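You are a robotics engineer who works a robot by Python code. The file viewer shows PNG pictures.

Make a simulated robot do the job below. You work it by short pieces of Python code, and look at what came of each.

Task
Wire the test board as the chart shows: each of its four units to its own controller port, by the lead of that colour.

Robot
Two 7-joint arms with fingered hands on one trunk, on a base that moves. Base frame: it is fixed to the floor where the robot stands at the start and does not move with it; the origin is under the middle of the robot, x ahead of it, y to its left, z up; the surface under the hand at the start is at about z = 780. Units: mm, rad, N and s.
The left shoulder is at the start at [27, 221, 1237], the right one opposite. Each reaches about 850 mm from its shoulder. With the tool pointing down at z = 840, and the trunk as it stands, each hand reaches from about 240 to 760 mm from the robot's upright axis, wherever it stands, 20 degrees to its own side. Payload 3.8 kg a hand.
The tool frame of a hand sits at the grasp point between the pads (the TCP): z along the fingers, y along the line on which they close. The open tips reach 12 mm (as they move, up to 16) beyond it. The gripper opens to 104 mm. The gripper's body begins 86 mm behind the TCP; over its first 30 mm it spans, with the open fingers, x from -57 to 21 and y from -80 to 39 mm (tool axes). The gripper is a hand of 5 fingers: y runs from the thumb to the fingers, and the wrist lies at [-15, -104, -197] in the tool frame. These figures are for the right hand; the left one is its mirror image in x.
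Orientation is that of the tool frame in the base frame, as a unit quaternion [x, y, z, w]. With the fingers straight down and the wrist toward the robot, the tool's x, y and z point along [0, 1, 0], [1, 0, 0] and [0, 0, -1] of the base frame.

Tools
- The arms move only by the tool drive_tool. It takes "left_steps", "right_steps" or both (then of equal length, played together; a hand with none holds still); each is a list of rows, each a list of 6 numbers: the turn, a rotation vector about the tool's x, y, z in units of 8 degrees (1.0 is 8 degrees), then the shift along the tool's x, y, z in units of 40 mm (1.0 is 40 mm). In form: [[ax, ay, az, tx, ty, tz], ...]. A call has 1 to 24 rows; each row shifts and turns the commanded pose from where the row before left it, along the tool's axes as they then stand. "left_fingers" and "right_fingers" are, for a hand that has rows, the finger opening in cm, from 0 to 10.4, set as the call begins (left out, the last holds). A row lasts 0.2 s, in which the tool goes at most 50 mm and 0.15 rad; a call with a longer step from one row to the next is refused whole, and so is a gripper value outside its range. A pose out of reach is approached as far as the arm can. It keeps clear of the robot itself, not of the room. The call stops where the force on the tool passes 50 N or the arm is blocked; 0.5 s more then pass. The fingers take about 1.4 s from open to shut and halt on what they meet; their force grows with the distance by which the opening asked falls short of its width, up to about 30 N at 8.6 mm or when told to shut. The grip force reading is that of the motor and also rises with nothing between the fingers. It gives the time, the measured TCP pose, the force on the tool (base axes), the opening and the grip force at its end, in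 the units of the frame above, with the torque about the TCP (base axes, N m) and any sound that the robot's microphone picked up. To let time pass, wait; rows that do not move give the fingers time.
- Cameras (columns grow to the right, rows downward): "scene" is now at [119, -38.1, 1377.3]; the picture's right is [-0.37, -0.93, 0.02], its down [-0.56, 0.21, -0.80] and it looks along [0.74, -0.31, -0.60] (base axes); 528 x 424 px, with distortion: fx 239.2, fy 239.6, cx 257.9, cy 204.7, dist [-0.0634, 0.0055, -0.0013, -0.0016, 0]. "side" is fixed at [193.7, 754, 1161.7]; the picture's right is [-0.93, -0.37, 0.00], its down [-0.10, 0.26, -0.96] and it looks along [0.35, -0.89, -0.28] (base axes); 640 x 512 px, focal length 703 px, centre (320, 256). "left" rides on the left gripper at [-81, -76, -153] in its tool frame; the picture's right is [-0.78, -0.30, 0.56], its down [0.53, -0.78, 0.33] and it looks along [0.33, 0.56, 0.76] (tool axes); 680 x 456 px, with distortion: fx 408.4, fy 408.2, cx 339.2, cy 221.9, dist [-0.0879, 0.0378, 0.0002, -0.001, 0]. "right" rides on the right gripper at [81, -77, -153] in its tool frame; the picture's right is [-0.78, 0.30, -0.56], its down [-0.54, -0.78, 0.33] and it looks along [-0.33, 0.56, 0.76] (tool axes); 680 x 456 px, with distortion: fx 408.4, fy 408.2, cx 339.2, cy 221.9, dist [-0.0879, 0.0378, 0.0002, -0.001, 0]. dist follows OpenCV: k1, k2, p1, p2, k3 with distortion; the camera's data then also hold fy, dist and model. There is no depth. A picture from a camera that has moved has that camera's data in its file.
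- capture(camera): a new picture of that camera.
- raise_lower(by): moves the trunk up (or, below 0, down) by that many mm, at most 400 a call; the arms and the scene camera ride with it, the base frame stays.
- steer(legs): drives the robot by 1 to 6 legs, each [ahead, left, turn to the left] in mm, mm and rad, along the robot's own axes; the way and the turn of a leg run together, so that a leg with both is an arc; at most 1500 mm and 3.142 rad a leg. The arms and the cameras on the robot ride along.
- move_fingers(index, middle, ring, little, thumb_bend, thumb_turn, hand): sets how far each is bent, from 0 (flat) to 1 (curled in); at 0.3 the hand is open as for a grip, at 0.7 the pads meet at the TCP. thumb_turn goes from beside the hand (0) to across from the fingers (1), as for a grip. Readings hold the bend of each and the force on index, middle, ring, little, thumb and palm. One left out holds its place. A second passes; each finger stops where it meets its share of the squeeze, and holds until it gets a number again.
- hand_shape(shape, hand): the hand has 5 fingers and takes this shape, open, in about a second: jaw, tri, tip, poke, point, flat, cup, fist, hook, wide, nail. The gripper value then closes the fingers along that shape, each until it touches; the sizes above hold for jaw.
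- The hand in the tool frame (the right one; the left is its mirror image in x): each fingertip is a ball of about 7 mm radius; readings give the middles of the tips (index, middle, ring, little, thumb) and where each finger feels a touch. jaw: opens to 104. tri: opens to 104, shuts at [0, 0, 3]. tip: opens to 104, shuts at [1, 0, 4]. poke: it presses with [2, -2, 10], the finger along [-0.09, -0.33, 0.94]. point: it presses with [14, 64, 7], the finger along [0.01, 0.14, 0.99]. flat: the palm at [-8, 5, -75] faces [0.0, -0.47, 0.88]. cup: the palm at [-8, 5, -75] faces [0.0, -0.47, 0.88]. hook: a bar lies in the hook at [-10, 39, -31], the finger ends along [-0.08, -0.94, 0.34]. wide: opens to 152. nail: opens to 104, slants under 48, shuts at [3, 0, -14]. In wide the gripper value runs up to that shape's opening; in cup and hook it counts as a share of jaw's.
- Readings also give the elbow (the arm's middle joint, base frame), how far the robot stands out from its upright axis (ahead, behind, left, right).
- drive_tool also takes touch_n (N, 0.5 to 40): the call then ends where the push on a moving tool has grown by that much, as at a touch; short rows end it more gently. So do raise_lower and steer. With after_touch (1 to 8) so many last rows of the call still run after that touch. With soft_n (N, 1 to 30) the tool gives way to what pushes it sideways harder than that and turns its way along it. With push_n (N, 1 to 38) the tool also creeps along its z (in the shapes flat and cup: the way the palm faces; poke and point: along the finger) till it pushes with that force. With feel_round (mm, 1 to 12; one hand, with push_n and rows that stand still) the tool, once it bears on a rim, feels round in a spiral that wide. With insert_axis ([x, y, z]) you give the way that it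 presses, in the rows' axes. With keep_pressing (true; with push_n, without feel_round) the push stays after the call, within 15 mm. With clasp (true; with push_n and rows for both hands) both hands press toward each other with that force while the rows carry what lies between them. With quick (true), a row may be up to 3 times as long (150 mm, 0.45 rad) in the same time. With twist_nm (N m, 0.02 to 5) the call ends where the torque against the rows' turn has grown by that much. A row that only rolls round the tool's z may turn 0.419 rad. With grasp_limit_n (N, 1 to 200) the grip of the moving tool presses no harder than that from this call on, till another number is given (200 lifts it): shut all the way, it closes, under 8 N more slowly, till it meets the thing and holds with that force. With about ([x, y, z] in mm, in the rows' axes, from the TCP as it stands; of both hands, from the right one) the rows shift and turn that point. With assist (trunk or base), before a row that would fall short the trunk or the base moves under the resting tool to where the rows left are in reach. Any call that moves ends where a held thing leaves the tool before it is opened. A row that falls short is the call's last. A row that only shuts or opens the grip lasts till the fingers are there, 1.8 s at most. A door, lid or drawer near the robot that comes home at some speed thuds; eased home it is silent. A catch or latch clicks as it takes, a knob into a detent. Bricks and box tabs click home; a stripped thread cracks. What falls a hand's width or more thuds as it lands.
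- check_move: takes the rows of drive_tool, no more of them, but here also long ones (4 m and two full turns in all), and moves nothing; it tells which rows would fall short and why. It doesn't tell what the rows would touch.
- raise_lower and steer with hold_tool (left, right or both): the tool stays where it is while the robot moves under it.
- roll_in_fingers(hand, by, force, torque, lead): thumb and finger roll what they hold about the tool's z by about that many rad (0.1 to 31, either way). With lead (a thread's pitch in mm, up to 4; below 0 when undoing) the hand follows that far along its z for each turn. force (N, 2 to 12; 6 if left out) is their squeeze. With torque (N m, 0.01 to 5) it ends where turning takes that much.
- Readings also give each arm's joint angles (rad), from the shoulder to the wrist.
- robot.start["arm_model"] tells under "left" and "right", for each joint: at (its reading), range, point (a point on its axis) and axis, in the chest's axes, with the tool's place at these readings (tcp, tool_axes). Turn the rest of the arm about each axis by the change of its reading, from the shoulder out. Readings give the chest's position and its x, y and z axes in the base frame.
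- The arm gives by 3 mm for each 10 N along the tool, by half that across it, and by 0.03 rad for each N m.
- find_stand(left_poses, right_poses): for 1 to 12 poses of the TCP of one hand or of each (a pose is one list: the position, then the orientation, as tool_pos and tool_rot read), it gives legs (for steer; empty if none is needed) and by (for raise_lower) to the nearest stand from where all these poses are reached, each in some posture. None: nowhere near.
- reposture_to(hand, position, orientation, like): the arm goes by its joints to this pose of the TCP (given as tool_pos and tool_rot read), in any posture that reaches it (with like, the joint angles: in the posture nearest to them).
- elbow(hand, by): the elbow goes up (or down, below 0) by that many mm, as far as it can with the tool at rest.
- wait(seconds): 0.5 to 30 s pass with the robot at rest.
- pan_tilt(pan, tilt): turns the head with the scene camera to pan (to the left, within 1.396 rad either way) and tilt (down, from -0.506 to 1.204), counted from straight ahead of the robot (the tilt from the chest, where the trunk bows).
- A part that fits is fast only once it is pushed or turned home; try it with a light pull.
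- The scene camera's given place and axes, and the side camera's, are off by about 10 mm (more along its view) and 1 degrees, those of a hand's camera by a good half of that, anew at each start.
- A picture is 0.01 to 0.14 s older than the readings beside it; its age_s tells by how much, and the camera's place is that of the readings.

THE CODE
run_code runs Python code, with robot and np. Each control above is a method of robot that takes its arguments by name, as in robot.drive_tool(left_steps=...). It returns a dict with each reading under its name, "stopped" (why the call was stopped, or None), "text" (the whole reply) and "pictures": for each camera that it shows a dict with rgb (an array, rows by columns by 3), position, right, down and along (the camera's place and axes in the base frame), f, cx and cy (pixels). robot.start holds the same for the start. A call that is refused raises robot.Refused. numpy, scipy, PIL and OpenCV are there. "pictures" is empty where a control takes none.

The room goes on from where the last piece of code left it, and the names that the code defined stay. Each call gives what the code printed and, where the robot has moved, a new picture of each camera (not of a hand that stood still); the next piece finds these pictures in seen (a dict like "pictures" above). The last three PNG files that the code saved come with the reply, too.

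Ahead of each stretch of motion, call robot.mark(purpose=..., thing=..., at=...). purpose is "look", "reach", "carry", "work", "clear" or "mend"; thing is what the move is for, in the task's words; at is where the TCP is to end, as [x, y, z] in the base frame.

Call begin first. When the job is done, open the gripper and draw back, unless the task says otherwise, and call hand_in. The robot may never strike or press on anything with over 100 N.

Request:
begin()

```text
The code runs in /workdir/runs/start0.
time_s: 0.0
left_tool_pos: [532.8, -34.1, 1080.9]
left_tool_rot: [0.707, 0.707, 0.0, -0.001]
left_ft_force: [0.3, -0.1, 0.1]
left_torque: [0.02, -0.02, 0.01]
left_gripper_width: 103.7
left_finger_force: 0.1
left_shape: jaw
left_bend: [0.3, 0.3, 0.3, 0.3, 0.3, 0.97]
left_finger forces: [0.0, 0.1, 0.1, 0.1, 0.1, 0.0]
left_fingertips: [[-5.4, 57.9, 2.8], [11.1, 59.5, 3.9], [28.2, 60.0, -0.3], [42.0, 57.3, -18.9], [-0.4, -58.8, 2.2]]
left_joint angles: [0.951, -0.072, -0.66, 1.628, 0.099, -1.868, 0.686]
left_elbow: [267.0, 180.7, 1074.2]
right_tool_pos: [314.7, -374.0, 1014.1]
right_tool_rot: [0.707, 0.707, 0.0, -0.001]
right_ft_force: [-0.5, -1.0, 0.2]
right_torque: [-0.01, 0.03, 0.03]
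right_gripper_width: 103.4
right_finger_force: 0.1
right_shape: jaw
right_bend: [0.3, 0.3, 0.3, 0.3, 0.3, 0.97]
right_finger forces: [0.0, 0.0, 0.0, 0.1, 0.0, 0.1]
right_fingertips: [[6.4, 57.7, 4.0], [-11.1, 59.9, 3.4], [-27.9, 58.8, 0.0], [-43.2, 57.0, -19.6], [0.2, -59.0, 1.8]]
right_joint angles: [-0.346, 0.541, 0.757, 2.51, 0.902, -1.649, 0.068]
right_elbow: [-50.5, -388.3, 1010.0]
trunk travel left (down, up): [-310.0, 146.0]
robot x, y, heading: [-1.7, 1.6, -0.001]
stands out: [608.0, 316.0, 295.0, 457.0]
chest position: [-13.3, 0.1, 1239.4]
chest axes: [[0.9983, 0.0, -0.0577], [0.0, 1.0, 0.0001], [0.0577, -0.0001, 0.9983]]
head pan, tilt: [-0.384, 0.588]
at 0 s; pictures: scene, right, left, side
```

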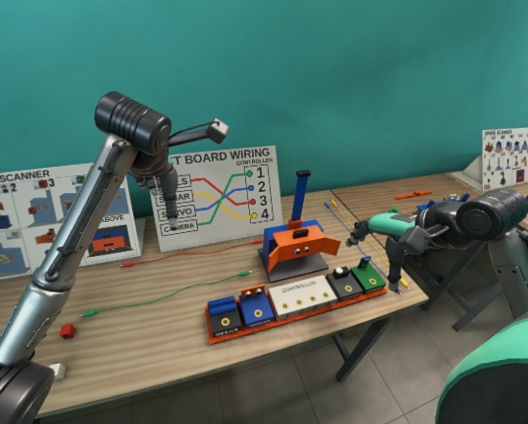

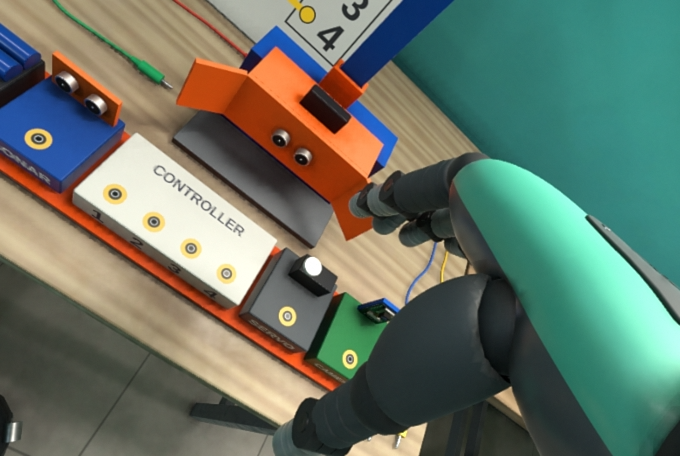

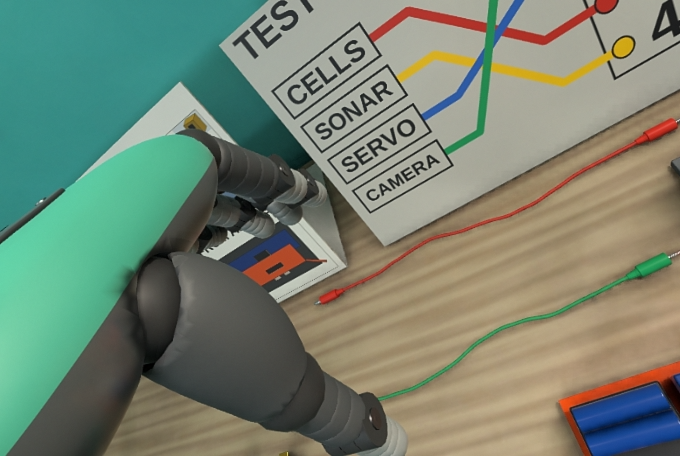

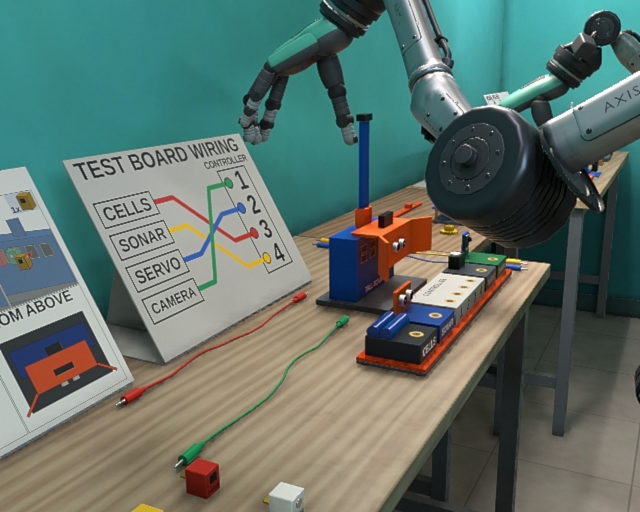

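```python
import numpy as np, cv2, json
from PIL import Image
print(robot.start.keys())
P=robot.start['pictures']
for k,v in P.items():
    print(k,{a:(b if a!='rgb' else b.shape) for a,b in v.items()})
print(robot.start['arm_model'])
def save(img,name,scale=1,box=None):
    im=Image.fromarray(np.asarray(img).astype(np.uint8))
    if box: im=im.crop(box)
    if scale!=1: im=im.resize((int(im.width*scale),int(im.height*scale)),Image.LANCZOS)
    im.save(name)
save(P['scene']['rgb'],'a.png',4,(150,130,450,370))
save(P['side']['rgb'],'b.png',3,(280,160,640,420))
save(P['right']['rgb'],'c.png',2)
```

```text
dict_keys(['stopped', 'text', 'time_s', 'left_tool_pos', 'left_tool_rot', 'left_ft_force', 'left_torque', 'left_gripper_width', 'left_finger_force', 'left_shape', 'left_bend', 'left_finger forces', 'left_fingertips', 'left_joint angles', 'left_elbow', 'right_tool_pos', 'right_tool_rot', 'right_ft_force', 'right_torque', 'right_gripper_width', 'right_finger_force', 'right_shape', 'right_bend', 'right_finger forces', 'right_fingertips', 'right_joint angles', 'right_elbow', 'trunk travel left (down, up)', 'robot x, y, heading', 'stands out', 'chest position', 'chest axes', 'head pan, tilt', 'pictures', 'arm_model'])
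scene {'position': array([ 119. ,  -38.1, 1377.3]), 'right': array([-0.3739, -0.9272,  0.0215]), 'down': array([-0.5618,  0.208 , -0.8007]), 'along': array([ 0.7379, -0.3115, -0.5987]), 'f': 239.2, 'cx': 257.9, 'cy': 204.7, 'fy': 239.6, 'dist': array([-0.0634,  0.0055, -0.0013, -0.0016,  0.    ]), 'model': 'radial', 'age_s': 0.119, 'rgb': (424, 528, 3)}
right {'position': array([ 240.1, -292.7, 1168.4]), 'right': array([ 0.2971, -0.7762,  0.5561]), 'down': array([-0.7767, -0.5352, -0.3322]), 'along': array([ 0.5554, -0.3333, -0.7618]), 'f': 408.4, 'cx': 339.2, 'cy': 221.9, 'fy': 408.2, 'dist': array([-0.0879,  0.0378,  0.0002, -0.001 ,  0.    ]), 'model': 'radial', 'age_s': 0.11, 'rgb': (456, 680, 3)}
left {'position': array([ 455.8, -115.9, 1234.6]), 'right': array([-0.2961, -0.7767, -0.556 ]), 'down': array([-0.777 ,  0.5344, -0.3327]), 'along': array([ 0.5555,  0.3336, -0.7617]), 'f': 408.4, 'cx': 339.2, 'cy': 221.9, 'fy': 408.2, 'dist': array([-0.0879,  0.0378,  0.0002, -0.001 ,  0.    ]), 'model': 'radial', 'age_s': 0.114, 'rgb': (456, 680, 3)}
side {'position': array([ 193.7,  754. , 1161.7]), 'right': array([-0.9301, -0.3673,  0.    ]), 'down': array([-0.1012,  0.2563, -0.9613]), 'along': array([ 0.3531, -0.8941, -0.2756]), 'f': 703.4, 'cx': 320.0, 'cy': 256.0, 'age_s': 0.136, 'rgb': (512, 640, 3)}
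{'left': {'at': [0.95103, -0.07103, -0.65921, 1.62909, 0.09966, -1.86733, 0.68591], 'range': [[-1.15192, 2.96706], [-0.40143, 2.56563], [-2.56563, 2.56563], [0.03491, 2.51327], [-2.86234, 2.86234], [-2.00713, 2.00713], [-3.00197, 3.00197]], 'point': [[39.8, 152.2, 0.2], [39.8, 221.2, 0.2], [110.9, 215.0, -50.5], [289.5, 182.4, -149.2], [353.6, 115.7, -91.5], [437.4, -19.4, 64.9], [473.0, -19.4, 23.0]], 'axis': [[0.0, -1.0, 0.0001], [0.5808, 0.0001, 0.8141], [-0.812, 0.0711, 0.5793], [-0.4014, -0.7886, -0.4659], [-0.3757, 0.6057, -0.7014], [-0.4825, -0.7741, -0.4099], [-0.6469, -0.0006, 0.7626]], 'slides': [False, False, False, False, False, False, False], 'tcp': [553.1, -34.3, -126.0], 'tool_axes': [[-0.0007, 1.0, 0.0002], [0.9983, 0.0007, 0.0577], [0.0577, 0.0003, -0.9983]]}, 'right': {'at': [-0.3454, 0.54105, 0.75695, 2.50996, 0.90268, -1.64916, 0.06842], 'range': [[-1.15192, 2.96706], [-0.40143, 2.56563], [-2.56563, 2.56563], [0.03491, 2.51327], [-2.86234, 2.86234], [-2.00713, 2.00713], [-3.00197, 3.00197]], 'point': [[39.8, -152.0, 0.3], [39.8, -221.0, 0.3], [14.4, -266.1, -70.4], [-21.1, -388.8, -232.7], [67.4, -404.7, -171.0], [225.4, -389.5, -14.4], [260.9, -389.4, -56.3]], 'axis': [[0.0, -1.0, 0.0001], [-0.941, 0.0, 0.3384], [-0.29, -0.5151, -0.8066], [-0.5196, -0.623, 0.5847], [0.7086, 0.0682, 0.7023], [0.0529, -0.9977, 0.0435], [0.646, 0.001, -0.7633]], 'slides': [False, False, False, False, False, False, False], 'tcp': [340.8, -374.3, -205.4], 'tool_axes': [[-0.0007, 1.0, 0.0008], [0.9984, 0.0006, 0.0565], [0.0565, 0.0008, -0.9984]]}}
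at 0 s; pictures: a.png, b.png, c.png
```

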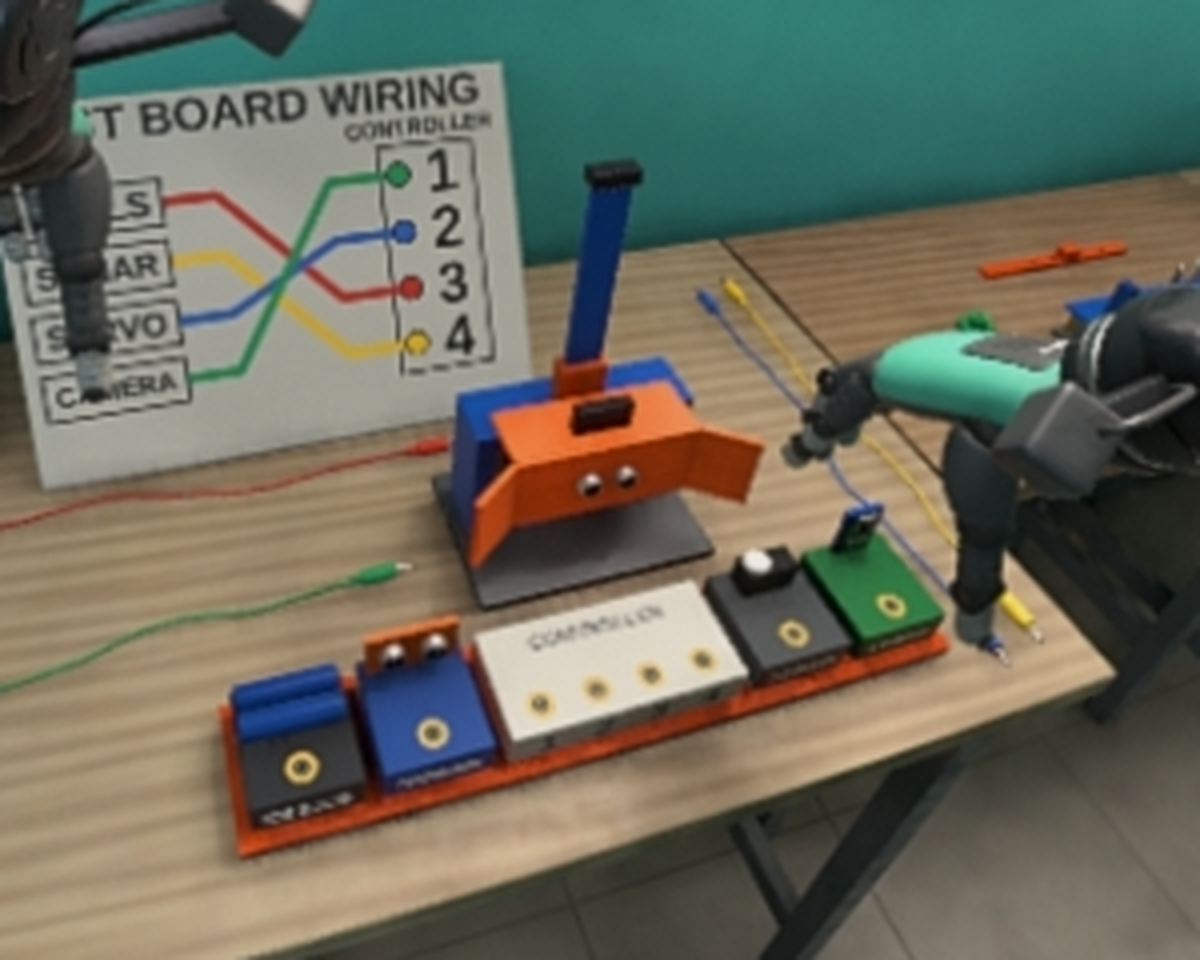

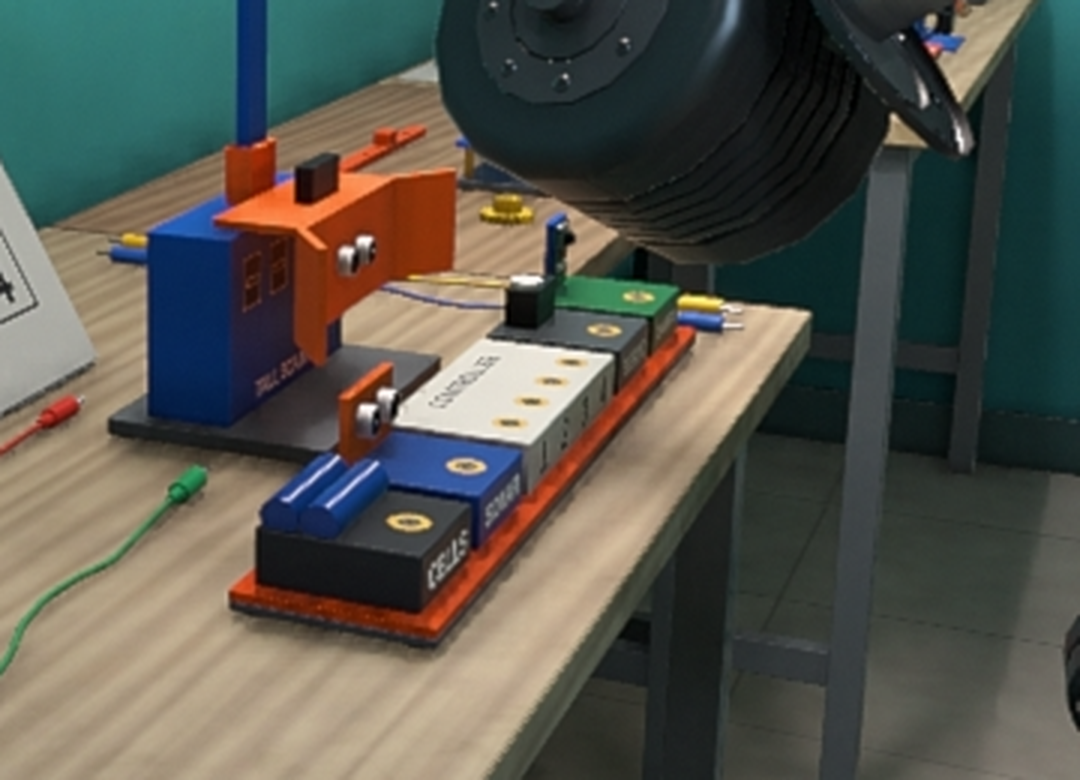

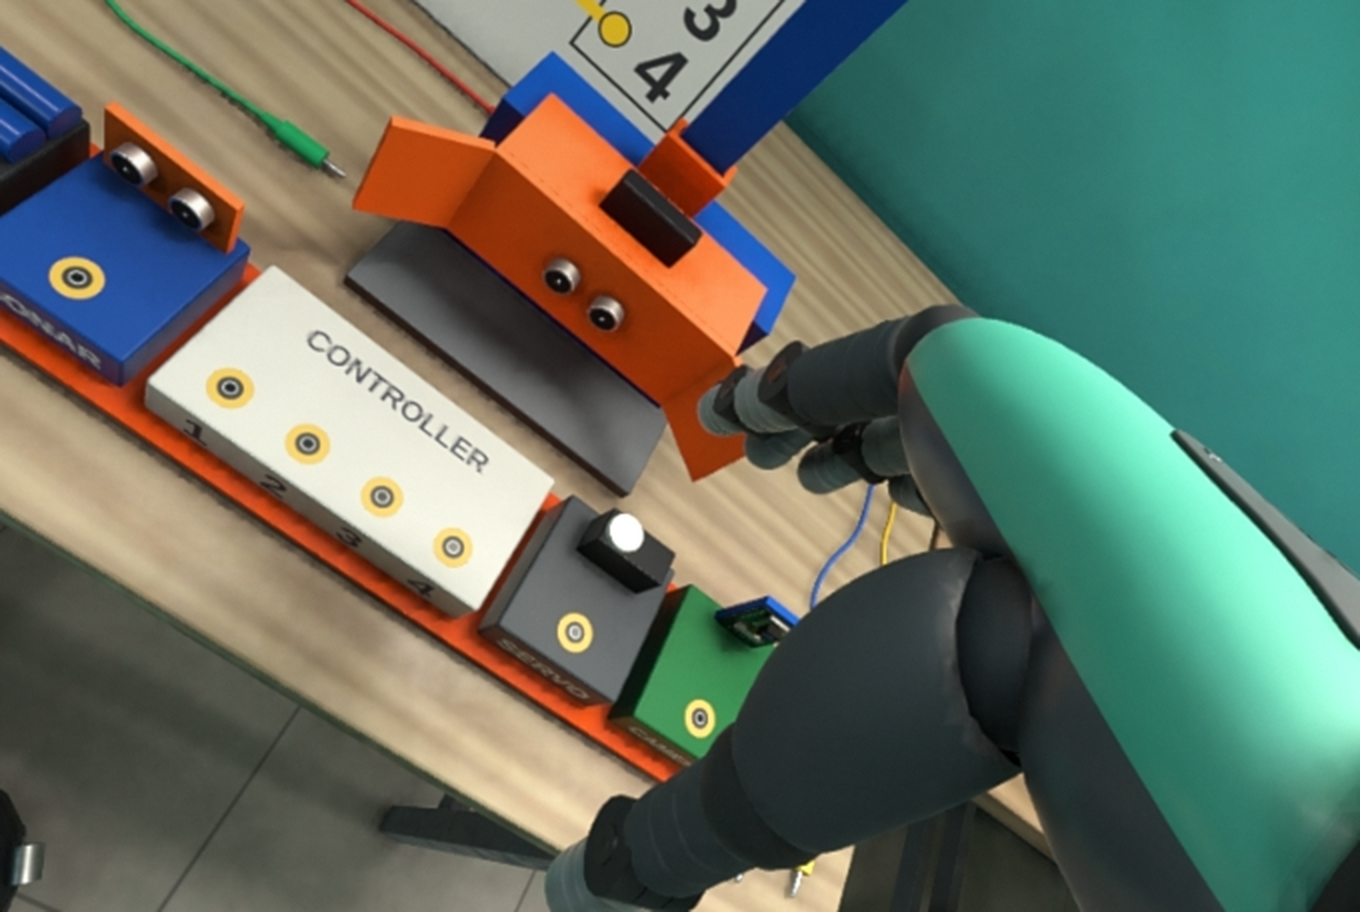

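```python
from scipy.spatial.transform import Rotation as Rot
from scipy.optimize import least_squares
def Kd(c):
    K=np.array([[c['f'],0,c['cx']],[0,c.get('fy',c['f']),c['cy']],[0,0,1.]])
    d=np.array(c.get('dist',np.zeros(5)),float)
    return K,d
def Rc(c):
    M=np.array([c['right'],c['down'],c['along']],float).T
    U,S,Vt=np.linalg.svd(M); return U@Vt
def ray(c,uv):
    K,d=Kd(c)
    p=cv2.undistortPointsIter(np.array([[uv]],float),K,d,None,None,(cv2.TERM_CRITERIA_COUNT|cv2.TERM_CRITERIA_EPS,50,1e-9))[0,0]
    v=Rc(c)@np.array([p[0],p[1],1]); return np.array(c['position'],float),v/np.linalg.norm(v)
def onz(c,uv,z):
    o,v=ray(c,uv); return o+v*(z-o[2])/v[2]
def proj(c,X):
    K,d=Kd(c); X=np.atleast_2d(np.array(X,float))
    Xc=(X-np.array(c['position']))@Rc(c)
    return cv2.projectPoints(Xc,np.zeros(3),np.zeros(3),K,d)[0][:,0]
def tri(obs):
    A=np.zeros((3,3));b=np.zeros(3)
    rs=[ray(c,uv) for c,uv in obs]
    for o,v in rs:
        M=np.eye(3)-np.outer(v,v);A+=M;b+=M@o
    X=np.linalg.solve(A,b)
    return X,[round(float(np.linalg.norm(np.cross(X-o,v))),1) for o,v in rs]
np.set_printoptions(precision=1,suppress=True,linewidth=150)
def grid(img,name,box,scale,step=10):
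    im=Image.fromarray(np.asarray(img).astype(np.uint8)).crop(box)
    im=im.resize((int(im.width*scale),int(im.height*scale)),Image.BICUBIC)
    a=np.array(im).copy()
    for x in range((box[0]//step+1)*step,box[2],step):
        X=int((x-box[0]+0.5)*scale); cv2.line(a,(X,0),(X,8),(255,255,0),1); cv2.putText(a,str(x),(X-12,20),0,0.4,(255,255,0),1)
    for y in range((box[1]//step+1)*step,box[3],step):
        Y=int((y-box[1]+0.5)*scale); cv2.line(a,(0,Y),(8,Y),(255,255,0),1); cv2.putText(a,str(y),(10,Y+4),0,0.4,(255,255,0),1)
    if name: Image.fromarray(a).save(name)
    return a
def rings(c,minA=8,show=True):
    rgb=c['rgb'].astype(np.uint8); hsv=cv2.cvtColor(rgb,cv2.COLOR_RGB2HSV)
    m=((hsv[...,0]>=18)&(hsv[...,0]<=33)&(hsv[...,1]>95)&(hsv[...,2]>140)).astype(np.uint8)
    n,l,st,ce=cv2.connectedComponentsWithStats(m)
    out=[]
    for i in range(1,n):
        if st[i,4]>=minA:
            pts=np.argwhere(l==i)[:,::-1].astype(np.float32)
            h=cv2.convexHull(pts); M=cv2.moments(h)
            if M['m00']>0: out.append((round(M['m10']/M['m00'],1),round(M['m01']/M['m00'],1),int(st[i,4]),int(st[i,2]),int(st[i,3])))
    return out
for k in ['scene','right','side']: print(k,rings(P[k]))
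grid(P['left']['rgb'],'a.png',(560,90,680,300),5)
grid(P['side']['rgb'],'b.png',(100,270,380,490),4,20)
grid(P['scene']['rgb'],'c.png',(50,180,440,360),3.5,20)
```

```text
scene [(204.2, 196.0, 75, 23, 8), (341.8, 212.6, 131, 22, 30), (238.1, 212.9, 140, 37, 16), (376.6, 251.0, 136, 24, 29), (404.0, 282.3, 61, 9, 11), (372.5, 281.1, 10, 4, 5), (298.6, 301.9, 8, 4, 3), (224.9, 321.4, 39, 9, 8)]
right [(295.7, 4.2, 94, 15, 11), (306.9, 14.2, 160, 13, 15), (37.9, 138.7, 255, 26, 19), (114.5, 193.6, 252, 24, 20), (153.2, 221.6, 225, 21, 20), (190.5, 248.0, 214, 20, 19), (443.7, 264.9, 147, 9, 31), (226.0, 273.4, 187, 19, 18), (287.3, 315.6, 164, 16, 18), (349.4, 358.7, 151, 14, 18), (508.0, 395.7, 16, 8, 4), (403.6, 433.8, 41, 9, 8)]
side [(22.4, 194.2, 15, 8, 3), (186.6, 230.6, 193, 37, 16), (449.2, 225.8, 19, 9, 3), (449.4, 230.5, 61, 20, 9), (324.3, 239.0, 32, 9, 5), (244.6, 255.4, 309, 55, 26), (430.1, 253.4, 58, 26, 4), (20.3, 255.0, 13, 7, 3), (512.6, 260.2, 53, 15, 5), (411.6, 333.0, 15, 6, 5), (420.2, 334.0, 15, 5, 5), (266.3, 499.7, 13, 5, 4), (146.3, 508.0, 184, 33, 9)]
at 0 s; pictures: a.png, b.png, c.png
```

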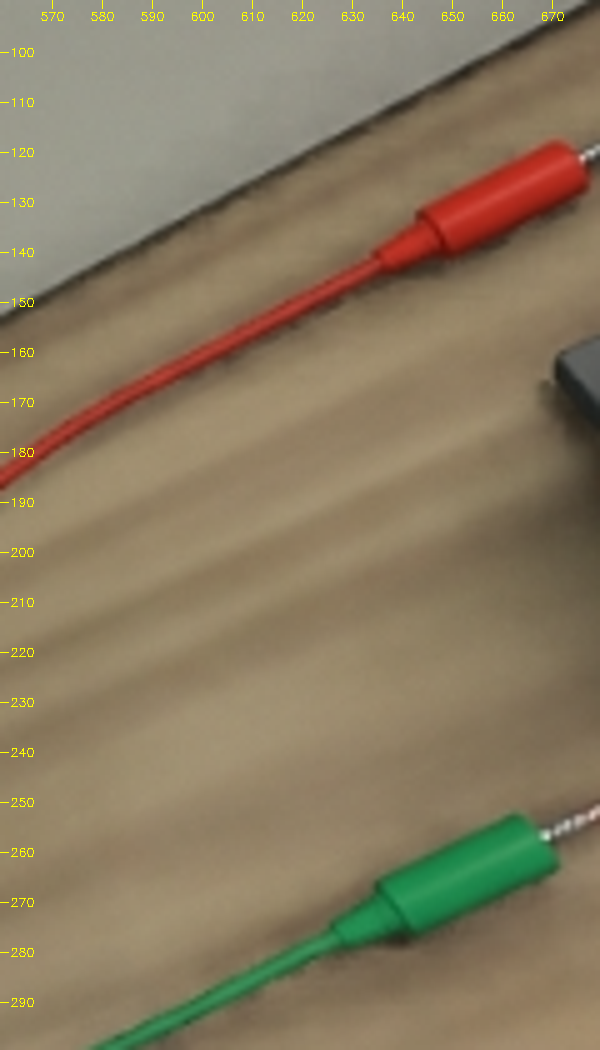

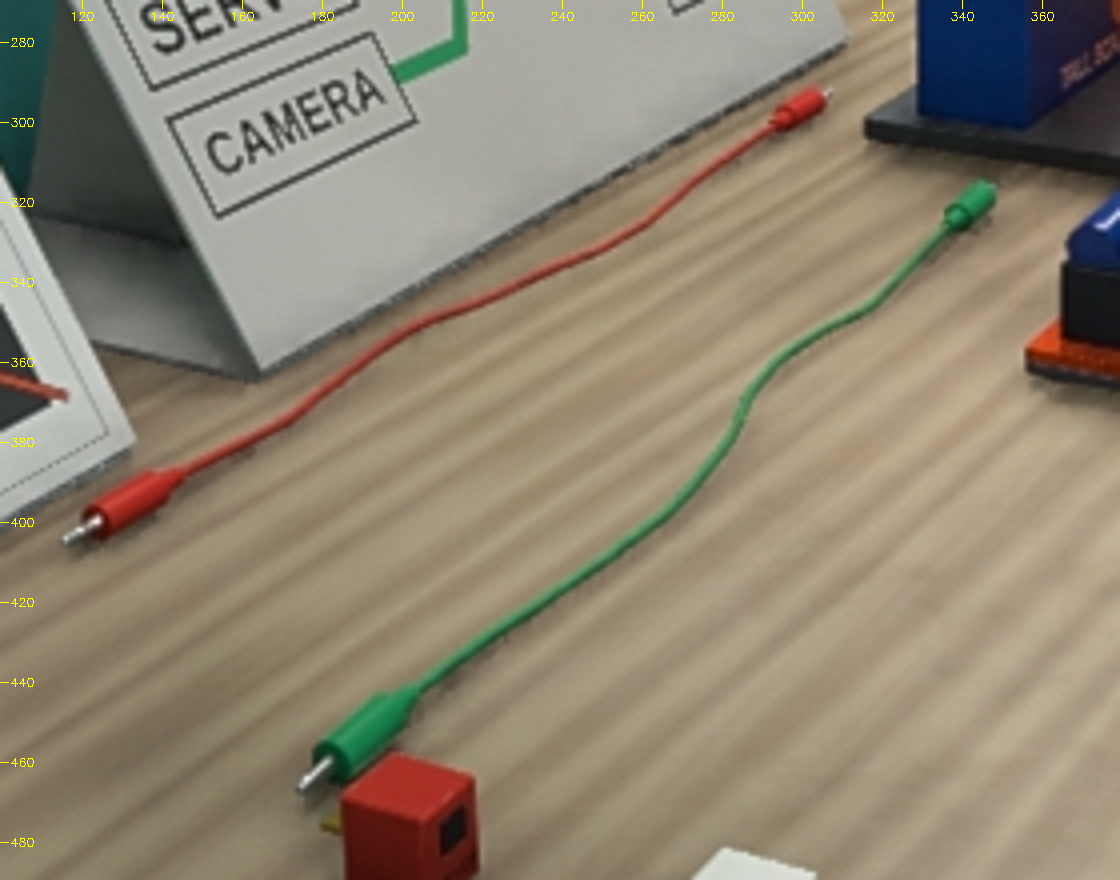

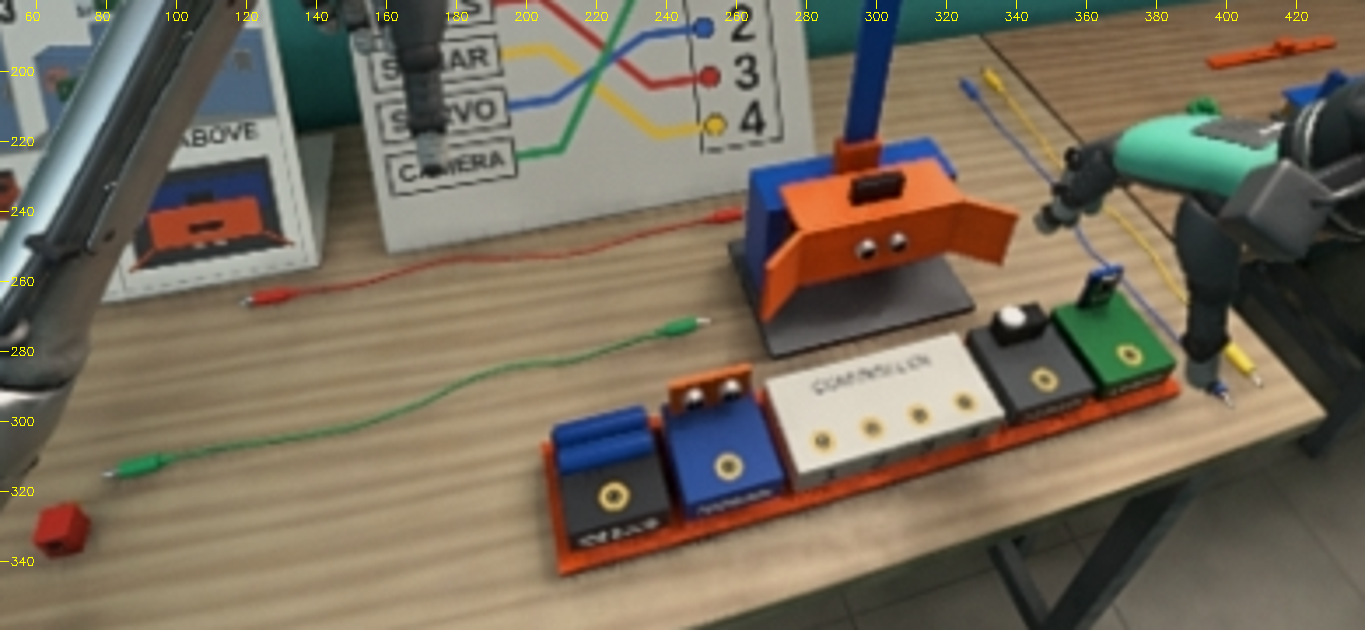

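```python
sc,rt,lf,sd=P['scene'],P['right'],P['left'],P['side']
S_sc={'cells':(224.9,321.4),'sonar':(257.6,313.0),'p1':(284.6,305.6),'p2':(298.6,301.9),'p3':(312.2,298.3),'p4':(325.2,294.5),'servo':(347.8,287.8),'camera':(372.3,281.0)}
S_rt={'sonar':(37.9,138.7),'p1':(114.5,193.6),'p2':(153.2,221.6),'p3':(190.5,248.0),'p4':(226.0,273.4),'servo':(287.3,315.6),'camera':(349.4,358.7)}
S_sd={'cells':(416,333.7),'sonar':(435,315),'p1':(449.5,300.7),'p2':(456.8,293.4),'p3':(463.5,286.7),'p4':(470,280.3),'servo':(481,269.7),'camera':(492.5,258.7)}
for k in S_sc:
    o=[(sc,S_sc[k]),(sd,S_sd[k])]
    print(k,'sc+sd',*tri(o),end=' ')
    if k in S_rt: print('rt+sd',*tri([(rt,S_rt[k]),(sd,S_sd[k])]),'rt+sc',*tri([(rt,S_rt[k]),(sc,S_sc[k])]))
    else: print()
z=786
print('green R tip',onz(sc,(252,271.3),z),onz(rt,(171.5,87),z))
print('green R body front',onz(sc,(248.5,272),z),onz(rt,(161,79),z),onz(lf,(667,258),z),onz(sd,(346,318),z))
print('green R body back',onz(sc,(240.5,274),z),onz(rt,(140,64),z),onz(lf,(639,271.5),z),onz(sd,(339,323),z))
print('green L tip',onz(sc,(79,315),z),onz(sd,(174,467),z))
print('green L bf',onz(sc,(84,314),z),onz(sd,(181.5,460.5),z))
print('green L bb',onz(sc,(95,312),z),onz(sd,(196,447.5),z))
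print('red L tip',onz(sc,(118,266),z),onz(sd,(115.5,404.5),z),onz(lf,(315,303),z))
print('red L bf',onz(sc,(122,265),z),onz(sd,(123.5,400),z),onz(lf,(321,301),z))
print('red L bb',onz(sc,(131,264),z),onz(sd,(139,391),z),onz(lf,(338,293),z))
print('red R bf',onz(sc,(261,241),z),onz(sd,(304,294),z),onz(lf,(674.5,122.5),z))
print('red R bb',onz(sc,(254,242),z),onz(sd,(296,298),z),onz(lf,(646,136),z))
print('blue far',onz(sc,(324.5,202.5),z),onz(sc,(328.5,207.5),z),'near',onz(sc,(398.5,291),z),onz(sc,(402,296),z))
print('yel far',onz(sc,(331,200),z),onz(sc,(335,205),z),'near',onz(sc,(401,279),z),onz(sc,(406.5,285.5),z),onz(sc,(410,290),z))
print('table corner',onz(sc,(428,298),780),onz(sc,(330,189),780),onz(sc,(50,417),780),onz(sc,(195,378),780), onz(sd,(550,263),780))
print('chart base',onz(sc,(160,252),780),onz(sd,(163,364),780),onz(sd,(311,281),780))
print('scanner base',onz(sc,(258,249.5),786),onz(sc,(270.5,281),786),onz(sc,(327.5,267),786),onz(sd,(316,299),786))
print('mast top',tri([(sc,(303,173)),(sd,(365,117))]))
print('wing L',tri([(sc,(268.5,255)),(rt,(196,59))]),'wing R',tri([(sc,(340,242)),(sd,(431.5,216.5))]))
print('red cube',tri([(sc,(67,328)),(sd,(202,466))]))
print('board corners',[onz(sc,p,790) for p in [(205,307),(210,342),(386.5,291)]])
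```

```text
cells sc+sd [397.1 -82.1 816.8] [8.0, 8.0] 
sonar sc+sd [ 390.  -162.7  815. ] [7.8, 7.8] rt+sd [ 391.  -173.3  810.1] [6.4, 6.4] rt+sc [ 405.7 -167.4  796.8] [1.8, 1.8]
p1 sc+sd [ 384.1 -234.1  813.2] [7.8, 7.8] rt+sd [ 384.9 -244.7  808.5] [6.4, 6.4] rt+sc [ 400.1 -241.9  794. ] [1.9, 1.9]
p2 sc+sd [ 380.5 -272.7  812.6] [7.6, 7.6] rt+sd [ 381.4 -283.7  807.9] [6.3, 6.3] rt+sc [ 396.9 -282.7  791.6] [1.9, 1.9]
p3 sc+sd [ 377.1 -311.7  811.5] [7.3, 7.3] rt+sd [ 378.2 -322.8  807. ] [6.3, 6.3] rt+sc [ 394.  -324.1  788.7] [1.6, 1.6]
p4 sc+sd [ 373.8 -350.5  810.8] [7.4, 7.4] rt+sd [ 374.7 -362.2  806.1] [6.2, 6.2] rt+sc [ 391.4 -366.1  785.7] [2.0, 2.0]
servo sc+sd [ 367.8 -421.8  809.3] [7.7, 7.7] rt+sd [ 368.7 -435.3  804.2] [6.4, 6.4] rt+sc [ 388.4 -446.3  776.6] [2.5, 2.5]
camera sc+sd [ 359.9 -504.2  807.2] [7.3, 7.3] rt+sd [ 361.2 -519.1  802. ] [6.4, 6.4] rt+sc [ 383.3 -541.7  765.7] [2.9, 2.9]
green R tip [ 542.9 -203.6  786. ] [ 540.4 -217.7  786. ]
green R body front [ 544.2 -192.9  786. ] [ 541.1 -204.5  786. ] [ 539.3 -212.2  786. ] [ 516.7 -168.9  786. ]
green R body back [ 545.9 -168.1  786. ] [ 541.4 -179.3  786. ] [ 539.9 -186.6  786. ] [ 519.4 -146.1  786. ]
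green L tip [565.9 266.4 786. ] [537.3 260.4 786. ]
green L bf [564.8 254.3 786. ] [536.7 248.2 786. ]
green L bb [561.5 227.3 786. ] [536.  222.9 786. ]
red L tip [704.6 176.7 786. ] [666.5 178.3 786. ] [691.8 158.5 786. ]
red L bf [704.6 165.1 786. ] [664.7 166.2 786. ] [689.6 148.3 786. ]
red L bb [699.3 138.6 786. ] [661.6 141.2 786. ] [686.5 119.4 786. ]
red R bf [ 651.  -277.9  786. ] [ 616.7 -246.2  786. ] [ 649.3 -299.7  786. ]
red R bb [ 655.1 -253.7  786. ] [ 621.1 -223.4  786. ] [ 652.6 -273.2  786. ]
blue far [ 763.8 -617.1  786. ] [ 728.3 -612.5  786. ] near [ 319.7 -571.9  786. ] [ 303.4 -568.5  786. ]
yel far [ 769.3 -654.7  786. ] [ 733. -649.  786.] near [ 347.8 -612.7  786. ] [ 323.9 -609.8  786. ] [ 308.3 -607.   786. ]
table corner [ 269. -641.  780.] [ 851.3 -709.9  780. ] [349.1 295.  780. ] [324.8  10.4 780. ] [ 257.9 -600.2  780. ]
chart base [726.   50.6 780. ] [685.4  57.  780. ] [ 639.1 -330.8  780. ]
scanner base [ 618.4 -253.6  786. ] [ 491.  -241.6  786. ] [ 472.3 -428.2  786. ] [ 589.5 -230.7  786. ]
mast top (array([ 559. , -349.9, 1073.4]), [12.0, 12.0])
wing L (array([ 505.7, -236.5,  883.9]), [1.1, 1.1]) wing R (array([ 461.4, -441.5,  891.8]), [7.5, 7.5])
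red cube (array([507.5, 272.9, 809.6]), [10.7, 10.7])
board corners [array([476. , -46.4, 790. ]), array([383.7, -37.8, 790. ]), array([ 332.4, -535.2,  790. ])]
at 0 s; pictures: none, as the robot has not moved
```

```python
AM=robot.start['arm_model']
last=robot.start
def chest(r=None):
    r=r or last
    A=np.array(r['chest axes'],float).T
    U,S,Vt=np.linalg.svd(A)
    return np.array(r['chest position'],float),U@Vt
def fk(h,q,ch=None,pts=False):
    m=AM[h]; R=np.eye(3); t=np.zeros(3); PP=[]
    for i in range(7):
        a=np.array(m['axis'][i]); a=a/np.linalg.norm(a); p=np.array(m['point'][i])
        PP.append(R@p+t)
        Ri=Rot.from_rotvec(a*(q[i]-m['at'][i])).as_matrix()
        t=t+R@(p-Ri@p); R=R@Ri
    cp,cR=ch or chest()
    X=cR@(R@np.array(m['tcp'])+t)+cp
    A=cR@R@np.array(m['tool_axes']).T
    if pts: return X,A,[cR@p+cp for p in PP]
    return X,A
for h in ['left','right']:
    X,A,PP=fk(h,last[h+'_joint angles'],pts=True); print(X,last[h+'_tool_pos'],np.round(A,2).tolist(),[ (A.T@(p-X)).round(0) for p in PP[4:]])
D=np.array([0,0,-1.])
def hv(deg): return np.array([np.cos(np.radians(deg)),np.sin(np.radians(deg)),0])
def dtool(h,a,s=1):
    sg=s*(1 if h=='right' else -1); a=np.radians(a)
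    return np.array([sg*np.sin(a),0,np.cos(a)])
def R_pick(h,phead,a,s=1):
    p=hv(phead); sg=s*(1 if h=='right' else -1); a=np.radians(a)
    z=np.sin(a)*D+np.cos(a)*p; x=sg*(np.sin(a)*p-np.cos(a)*D); y=np.cross(z,x)
    return np.array([x,y,z]).T
def R_ins(h,psi,a,s=1):
    d=dtool(h,a,s); y=np.array([0,1.,0])
    T=np.array([d,y,np.cross(d,y)]).T; W=np.array([D,hv(psi),np.cross(D,hv(psi))]).T
    return W@T.T
def ik(h,X,A,q0=None,ch=None,w=0.02):
    m=AM[h]; lo,hi=np.array(m['range']).T
    q0=np.array(q0 if q0 is not None else last[h+'_joint angles'],float)
    def f(q):
        x,a=fk(h,q,ch)
        return np.r_[(x-X)/10,Rot.from_matrix(a@A.T).as_rotvec()*20,w*(q-q0),0.05*((q-(lo+hi)/2)/((hi-lo)/2))**5]
    r=least_squares(f,np.clip(q0,lo+0.06,hi-0.06),bounds=(lo+0.05,hi-0.05))
    return r.x,np.linalg.norm(r.fun[:3])*10,np.degrees(np.linalg.norm(r.fun[3:6])/20)
def show(h,name,X,A,ch=None,q0=None):
    q,e,ea=ik(h,np.array(X,float),A,q0,ch)
    _,_,PP=fk(h,q,ch,pts=True)
    print(h,name,'err %.0f mm %.0f deg'%(e,ea),np.round(q,2).tolist(),'elb',PP[3].round(0),'wr',PP[5].round(0))
    return q
a=60
show('left','greenR',[541,-190,788],R_pick('left',-92,a))
show('left','redR',[645,-280,788],R_pick('left',-97,a))
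show('right','greenL',[520,120,788],R_pick('right',80,a))
show('right','redL',[685,135,788],R_pick('right',83,a))
show('right','blueN',[325,-572,788],R_pick('right',170,a))
show('right','blueF',[600,-600,788],R_pick('right',-8,a))
show('right','blueF s-1',[600,-600,788],R_pick('right',-8,a,-1))
for psi in [0,30,60,90]:
    for n,X in [('cells',[399,-87,832]),('p1',[386,-242,832]),('cam',[362,-514,832])]:
        show('right','%s psi%d'%(n,psi),X,R_ins('right',psi,a))
        if n!='cam': show('left','%s psi%d'%(n,-psi),X,R_ins('left',-psi,a))
```

```text
[ 531.4  -34.5 1081.4] [532.8, -34.1, 1080.9] [[-0.0, 1.0, -0.0], [1.0, 0.0, 0.0], [0.0, -0.0, -1.0]] [array([ 150., -197.,  -46.]), array([  15., -104., -197.]), array([  15.,  -71., -153.])]
[ 315.  -374.3 1014.5] [314.7, -374.0, 1014.1] [[-0.0, 1.0, -0.0], [1.0, 0.0, 0.0], [0.0, -0.0, -1.0]] [array([ -30., -271.,  -50.]), array([ -15., -104., -197.]), array([ -15.,  -71., -153.])]
left greenR err 0 mm 0 deg [0.76, -0.12, -1.05, 0.9, 0.25, -0.64, 1.18] elb [ 222.  160. 1027.] wr [440. -75. 951.]
left redR err 79 mm 7 deg [1.09, -0.35, -1.57, 0.38, 0.73, -0.28, 1.28] elb [ 253.   93. 1101.] wr [ 479. -104.  965.]
right greenL err 0 mm 0 deg [0.37, -0.1, -0.66, 1.29, -0.14, -0.83, 1.11] elb [ 137. -172.  970.] wr [398.  28. 951.]
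right redL err 36 mm 4 deg [1.06, -0.32, -0.97, 0.19, 0.48, -0.32, 1.02] elb [ 262. -106. 1106.] wr [527.  23. 959.]
right blueN err 25 mm 8 deg [0.88, 0.83, -0.48, 0.19, 1.26, -1.82, -2.04] elb [ 196. -427. 1116.] wr [ 387. -659.  981.]
right blueF err 0 mm 0 deg [0.79, 0.43, 0.11, 0.52, -0.47, -0.78, 1.83] elb [ 225. -344. 1060.] wr [ 504. -481.  951.]
right blueF s-1 err 51 mm 14 deg [0.97, 0.72, -0.39, 0.19, 1.64, -1.07, -2.6] elb [ 222. -406. 1120.] wr [ 441. -613.  988.]
right cells psi0 err 0 mm 0 deg [0.15, -0.11, -0.82, 1.49, -1.17, -1.7, 0.32] elb [  72. -167.  953.] wr [295.  76. 944.]
left cells psi0 err 17 mm 6 deg [0.74, -0.35, -1.49, 0.96, -0.32, -1.96, 0.8] elb [ 194.   93. 1033.] wr [ 281. -216.  958.]
right p1 psi0 err 0 mm 0 deg [-0.09, 0.19, -0.57, 1.88, -1.07, -1.49, 0.21] elb [   8. -262.  947.] wr [282. -79. 944.]
left p1 psi0 err 86 mm 27 deg [0.77, -0.35, -1.57, 1.15, -0.21, -1.8, 0.89] elb [ 199.   93. 1037.] wr [ 234. -232.  997.]
right cam psi0 err 0 mm 0 deg [-0.44, 0.65, 0.04, 1.96, -0.6, -1.04, 0.28] elb [ -59. -398. 1020.] wr [ 258. -351.  944.]
right cells psi30 err 0 mm 0 deg [-0.01, 0.2, -0.89, 1.86, -1.05, -1.31, 0.12] elb [  24. -257.  946.] wr [227.   2. 944.]
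left cells psi-30 err 0 mm 0 deg [0.5, -0.17, -1.4, 1.28, -0.75, -1.68, 0.42] elb [151. 142. 984.] wr [ 227. -176.  944.]
right p1 psi30 err 0 mm 0 deg [-0.31, 0.52, -0.52, 2.12, -0.89, -1.05, 0.13] elb [ -43. -354.  985.] wr [ 214. -153.  944.]
left p1 psi-30 err 46 mm 15 deg [0.62, -0.35, -1.57, 1.13, -0.55, -1.54, 0.56] elb [ 167.   93. 1014.] wr [ 199. -231.  963.]
right cam psi30 err 0 mm 0 deg [-0.64, 0.41, 0.42, 1.97, 0.12, -0.29, -0.75] elb [-121. -347. 1017.] wr [ 190. -425.  944.]
right cells psi60 err 0 mm 0 deg [-0.31, 0.34, -0.6, 2.08, -0.75, -0.64, -0.34] elb [ -51. -301.  966.] wr [205. -96. 944.]
left cells psi-60 err 0 mm 0 deg [0.65, 0.19, -1.61, 1.69, -0.58, -1.36, 0.33] elb [188. 247. 994.] wr [205. -78. 944.]
right p1 psi60 err 0 mm 0 deg [-0.61, 0.48, -0.1, 2.19, -0.17, -0.32, -0.72] elb [-113. -352. 1015.] wr [ 192. -251.  944.]
left p1 psi-60 err 2 mm 1 deg [0.57, -0.35, -1.57, 1.09, -0.66, -1.28, 0.34] elb [ 157.   93. 1008.] wr [ 192. -228.  944.]
right cam psi60 err 0 mm 0 deg [-0.92, 0.89, 0.44, 1.75, -0.3, 0.32, -0.06] elb [-103. -456. 1118.] wr [ 168. -523.  944.]
right cells psi90 err 0 mm 0 deg [-0.18, 0.75, -0.59, 2.1, 0.25, -0.29, -1.03] elb [  -3. -407. 1013.] wr [ 236. -191.  944.]
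left cells psi-90 err 0 mm 0 deg [0.72, 0.5, -1.62, 1.88, -0.51, -0.78, 0.16] elb [ 192.  334. 1023.] wr [236.  17. 944.]
right p1 psi90 err 0 mm 0 deg [-0.52, 1.19, -0.25, 2.04, 0.1, 0.14, -0.59] elb [ -13. -489. 1124.] wr [ 223. -346.  944.]
left p1 psi-90 err 0 mm 0 deg [0.74, -0.02, -1.67, 1.45, -0.46, -0.88, 0.16] elb [ 208.  185. 1010.] wr [ 223. -138.  944.]
right cam psi90 err 0 mm 0 deg [-0.75, 1.17, 0.25, 1.34, -0.27, 0.97, -0.17] elb [ -32. -492. 1142.] wr [ 199. -618.  944.]
at 0 s; pictures: none, as the robot has not moved
```

```python
LOG=[]
def keep(r,tag=''):
    global last
    last=r; LOG.append((tag,r)); return r
def brief(r,h):
    print('t',r['time_s'],'stopped',r['stopped'])
    for k in ['tool_pos','ft_force','gripper_width','finger_force','finger forces','bend','fingertips','joint angles','elbow']:
        print(' ',k,np.array(r[h+'_'+k]).tolist())
keep(robot.start,'start')
robot.mark(purpose='reach',thing='green lead, right plug',at=[541,-190,788])
r=keep(robot.hand_shape(shape='tip',hand='left'),'tipL')
print(r['text'])
```

```text
time_s: 0.9
left_tool_pos: [532.7, -34.1, 1081.0]
left_tool_rot: [0.706, 0.708, 0.0, -0.001]
left_ft_force: [-0.9, 0.0, 0.1]
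left_torque: [0.0, -0.02, -0.01]
left_gripper_width: 103.1
left_finger_force: 0.1
left_shape: tip
left_bend: [0.31, 0.9, 0.92, 0.92, 0.3, 0.97]
left_finger forces: [0.0, 0.0, 0.0, 0.1, 0.1, 0.0]
left_fingertips: [[-1.1, 57.9, 2.3], [8.9, -3.1, -42.0], [24.5, -7.1, -49.7], [37.3, -8.0, -55.9], [-0.4, -58.8, 2.2]]
left_joint angles: [0.951, -0.072, -0.66, 1.628, 0.099, -1.868, 0.686]
left_elbow: [267.0, 180.7, 1074.2]
right_tool_pos: [314.7, -374.0, 1014.2]
right_tool_rot: [0.707, 0.707, 0.0, -0.001]
right_ft_force: [0.1, -0.4, -0.2]
right_torque: [-0.04, 0.01, -0.02]
right_gripper_width: 103.4
right_finger_force: 0.0
right_shape: jaw
right_bend: [0.3, 0.3, 0.3, 0.3, 0.3, 0.97]
right_finger forces: [0.1, 0.0, 0.1, 0.0, 0.0, 0.0]
right_fingertips: [[6.4, 57.7, 4.0], [-11.1, 59.9, 3.4], [-27.9, 58.8, 0.0], [-43.2, 57.0, -19.6], [0.2, -59.0, 1.8]]
right_joint angles: [-0.346, 0.541, 0.757, 2.51, 0.902, -1.649, 0.068]
right_elbow: [-50.5, -388.3, 1010.0]
trunk travel left (down, up): [-310.0, 146.0]
robot x, y, heading: [-1.7, 1.6, -0.001]
stands out: [599.0, 316.0, 295.0, 457.0]
chest position: [-13.4, 0.1, 1239.4]
chest axes: [[0.9983, 0.0, -0.0576], [0.0, 1.0, 0.0001], [0.0576, -0.0001, 0.9983]]
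head pan, tilt: [-0.384, 0.588]
at 1 s; pictures: scene, side
```

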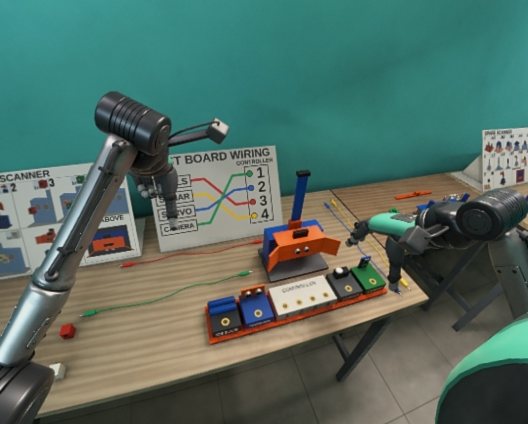

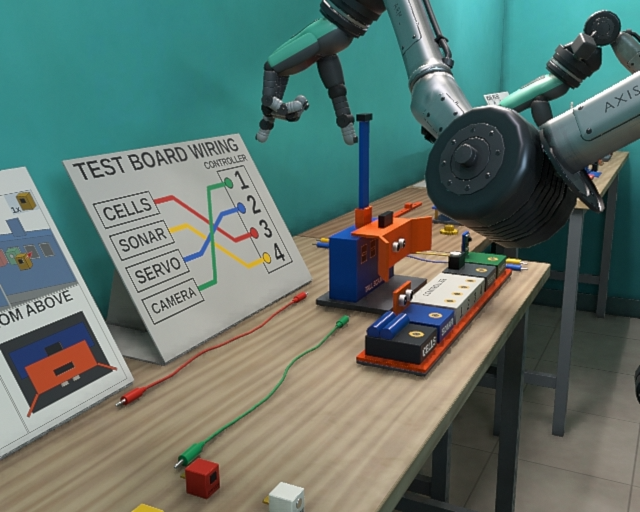

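```python
def cap(n):
    r=robot.capture(camera=n)
    return r['pictures'][n] if 'pictures' in r else r
r=robot.capture(camera='left'); print(r.keys())
cl=r['pictures']['left']
grid(seen['side']['rgb'],'a.png',(230,0,410,160),6)
save(cl['rgb'],'b.png',2)
grid(seen['scene']['rgb'],'c.png',(80,80,250,240),6)
def pose7(X,A): return [float(v) for v in X]+[float(v) for v in Rot.from_matrix(A).as_quat()]
a=55
def fs(**k):
    try:
        r=robot.find_stand(**k); print({kk:v for kk,v in r.items() if kk in('legs','by','text')} if isinstance(r,dict) else r)
    except Exception as e: print('ERR',e)
fs(left_poses=[pose7([541,-190,788],R_pick('left',-92,a)),pose7([645,-280,788],R_pick('left',-97,a)),pose7([386,-242,832],R_ins('left',-60,a)),pose7([379,-320,832],R_ins('left',-70,a))])
fs(right_poses=[pose7([685,135,788],R_pick('right',83,a)),pose7([399,-87,832],R_ins('right',45,a))])
```

```text
dict_keys(['stopped', 'text', 'taken', 'pictures'])
{'text': 'legs: [[75.0, -75.0, 0.0], [0.0, 0.0, -0.262]]\nby: -100.0', 'legs': [[75.0, -75.0, 0.0], [0.0, 0.0, -0.262]], 'by': -100.0}
{'text': 'legs: [[150.0, 150.0, 0.0]]\nby: 0.0', 'legs': [[150.0, 150.0, 0.0]], 'by': 0.0}
at 1 s; pictures: scene, side, a.png, b.png, c.png
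```

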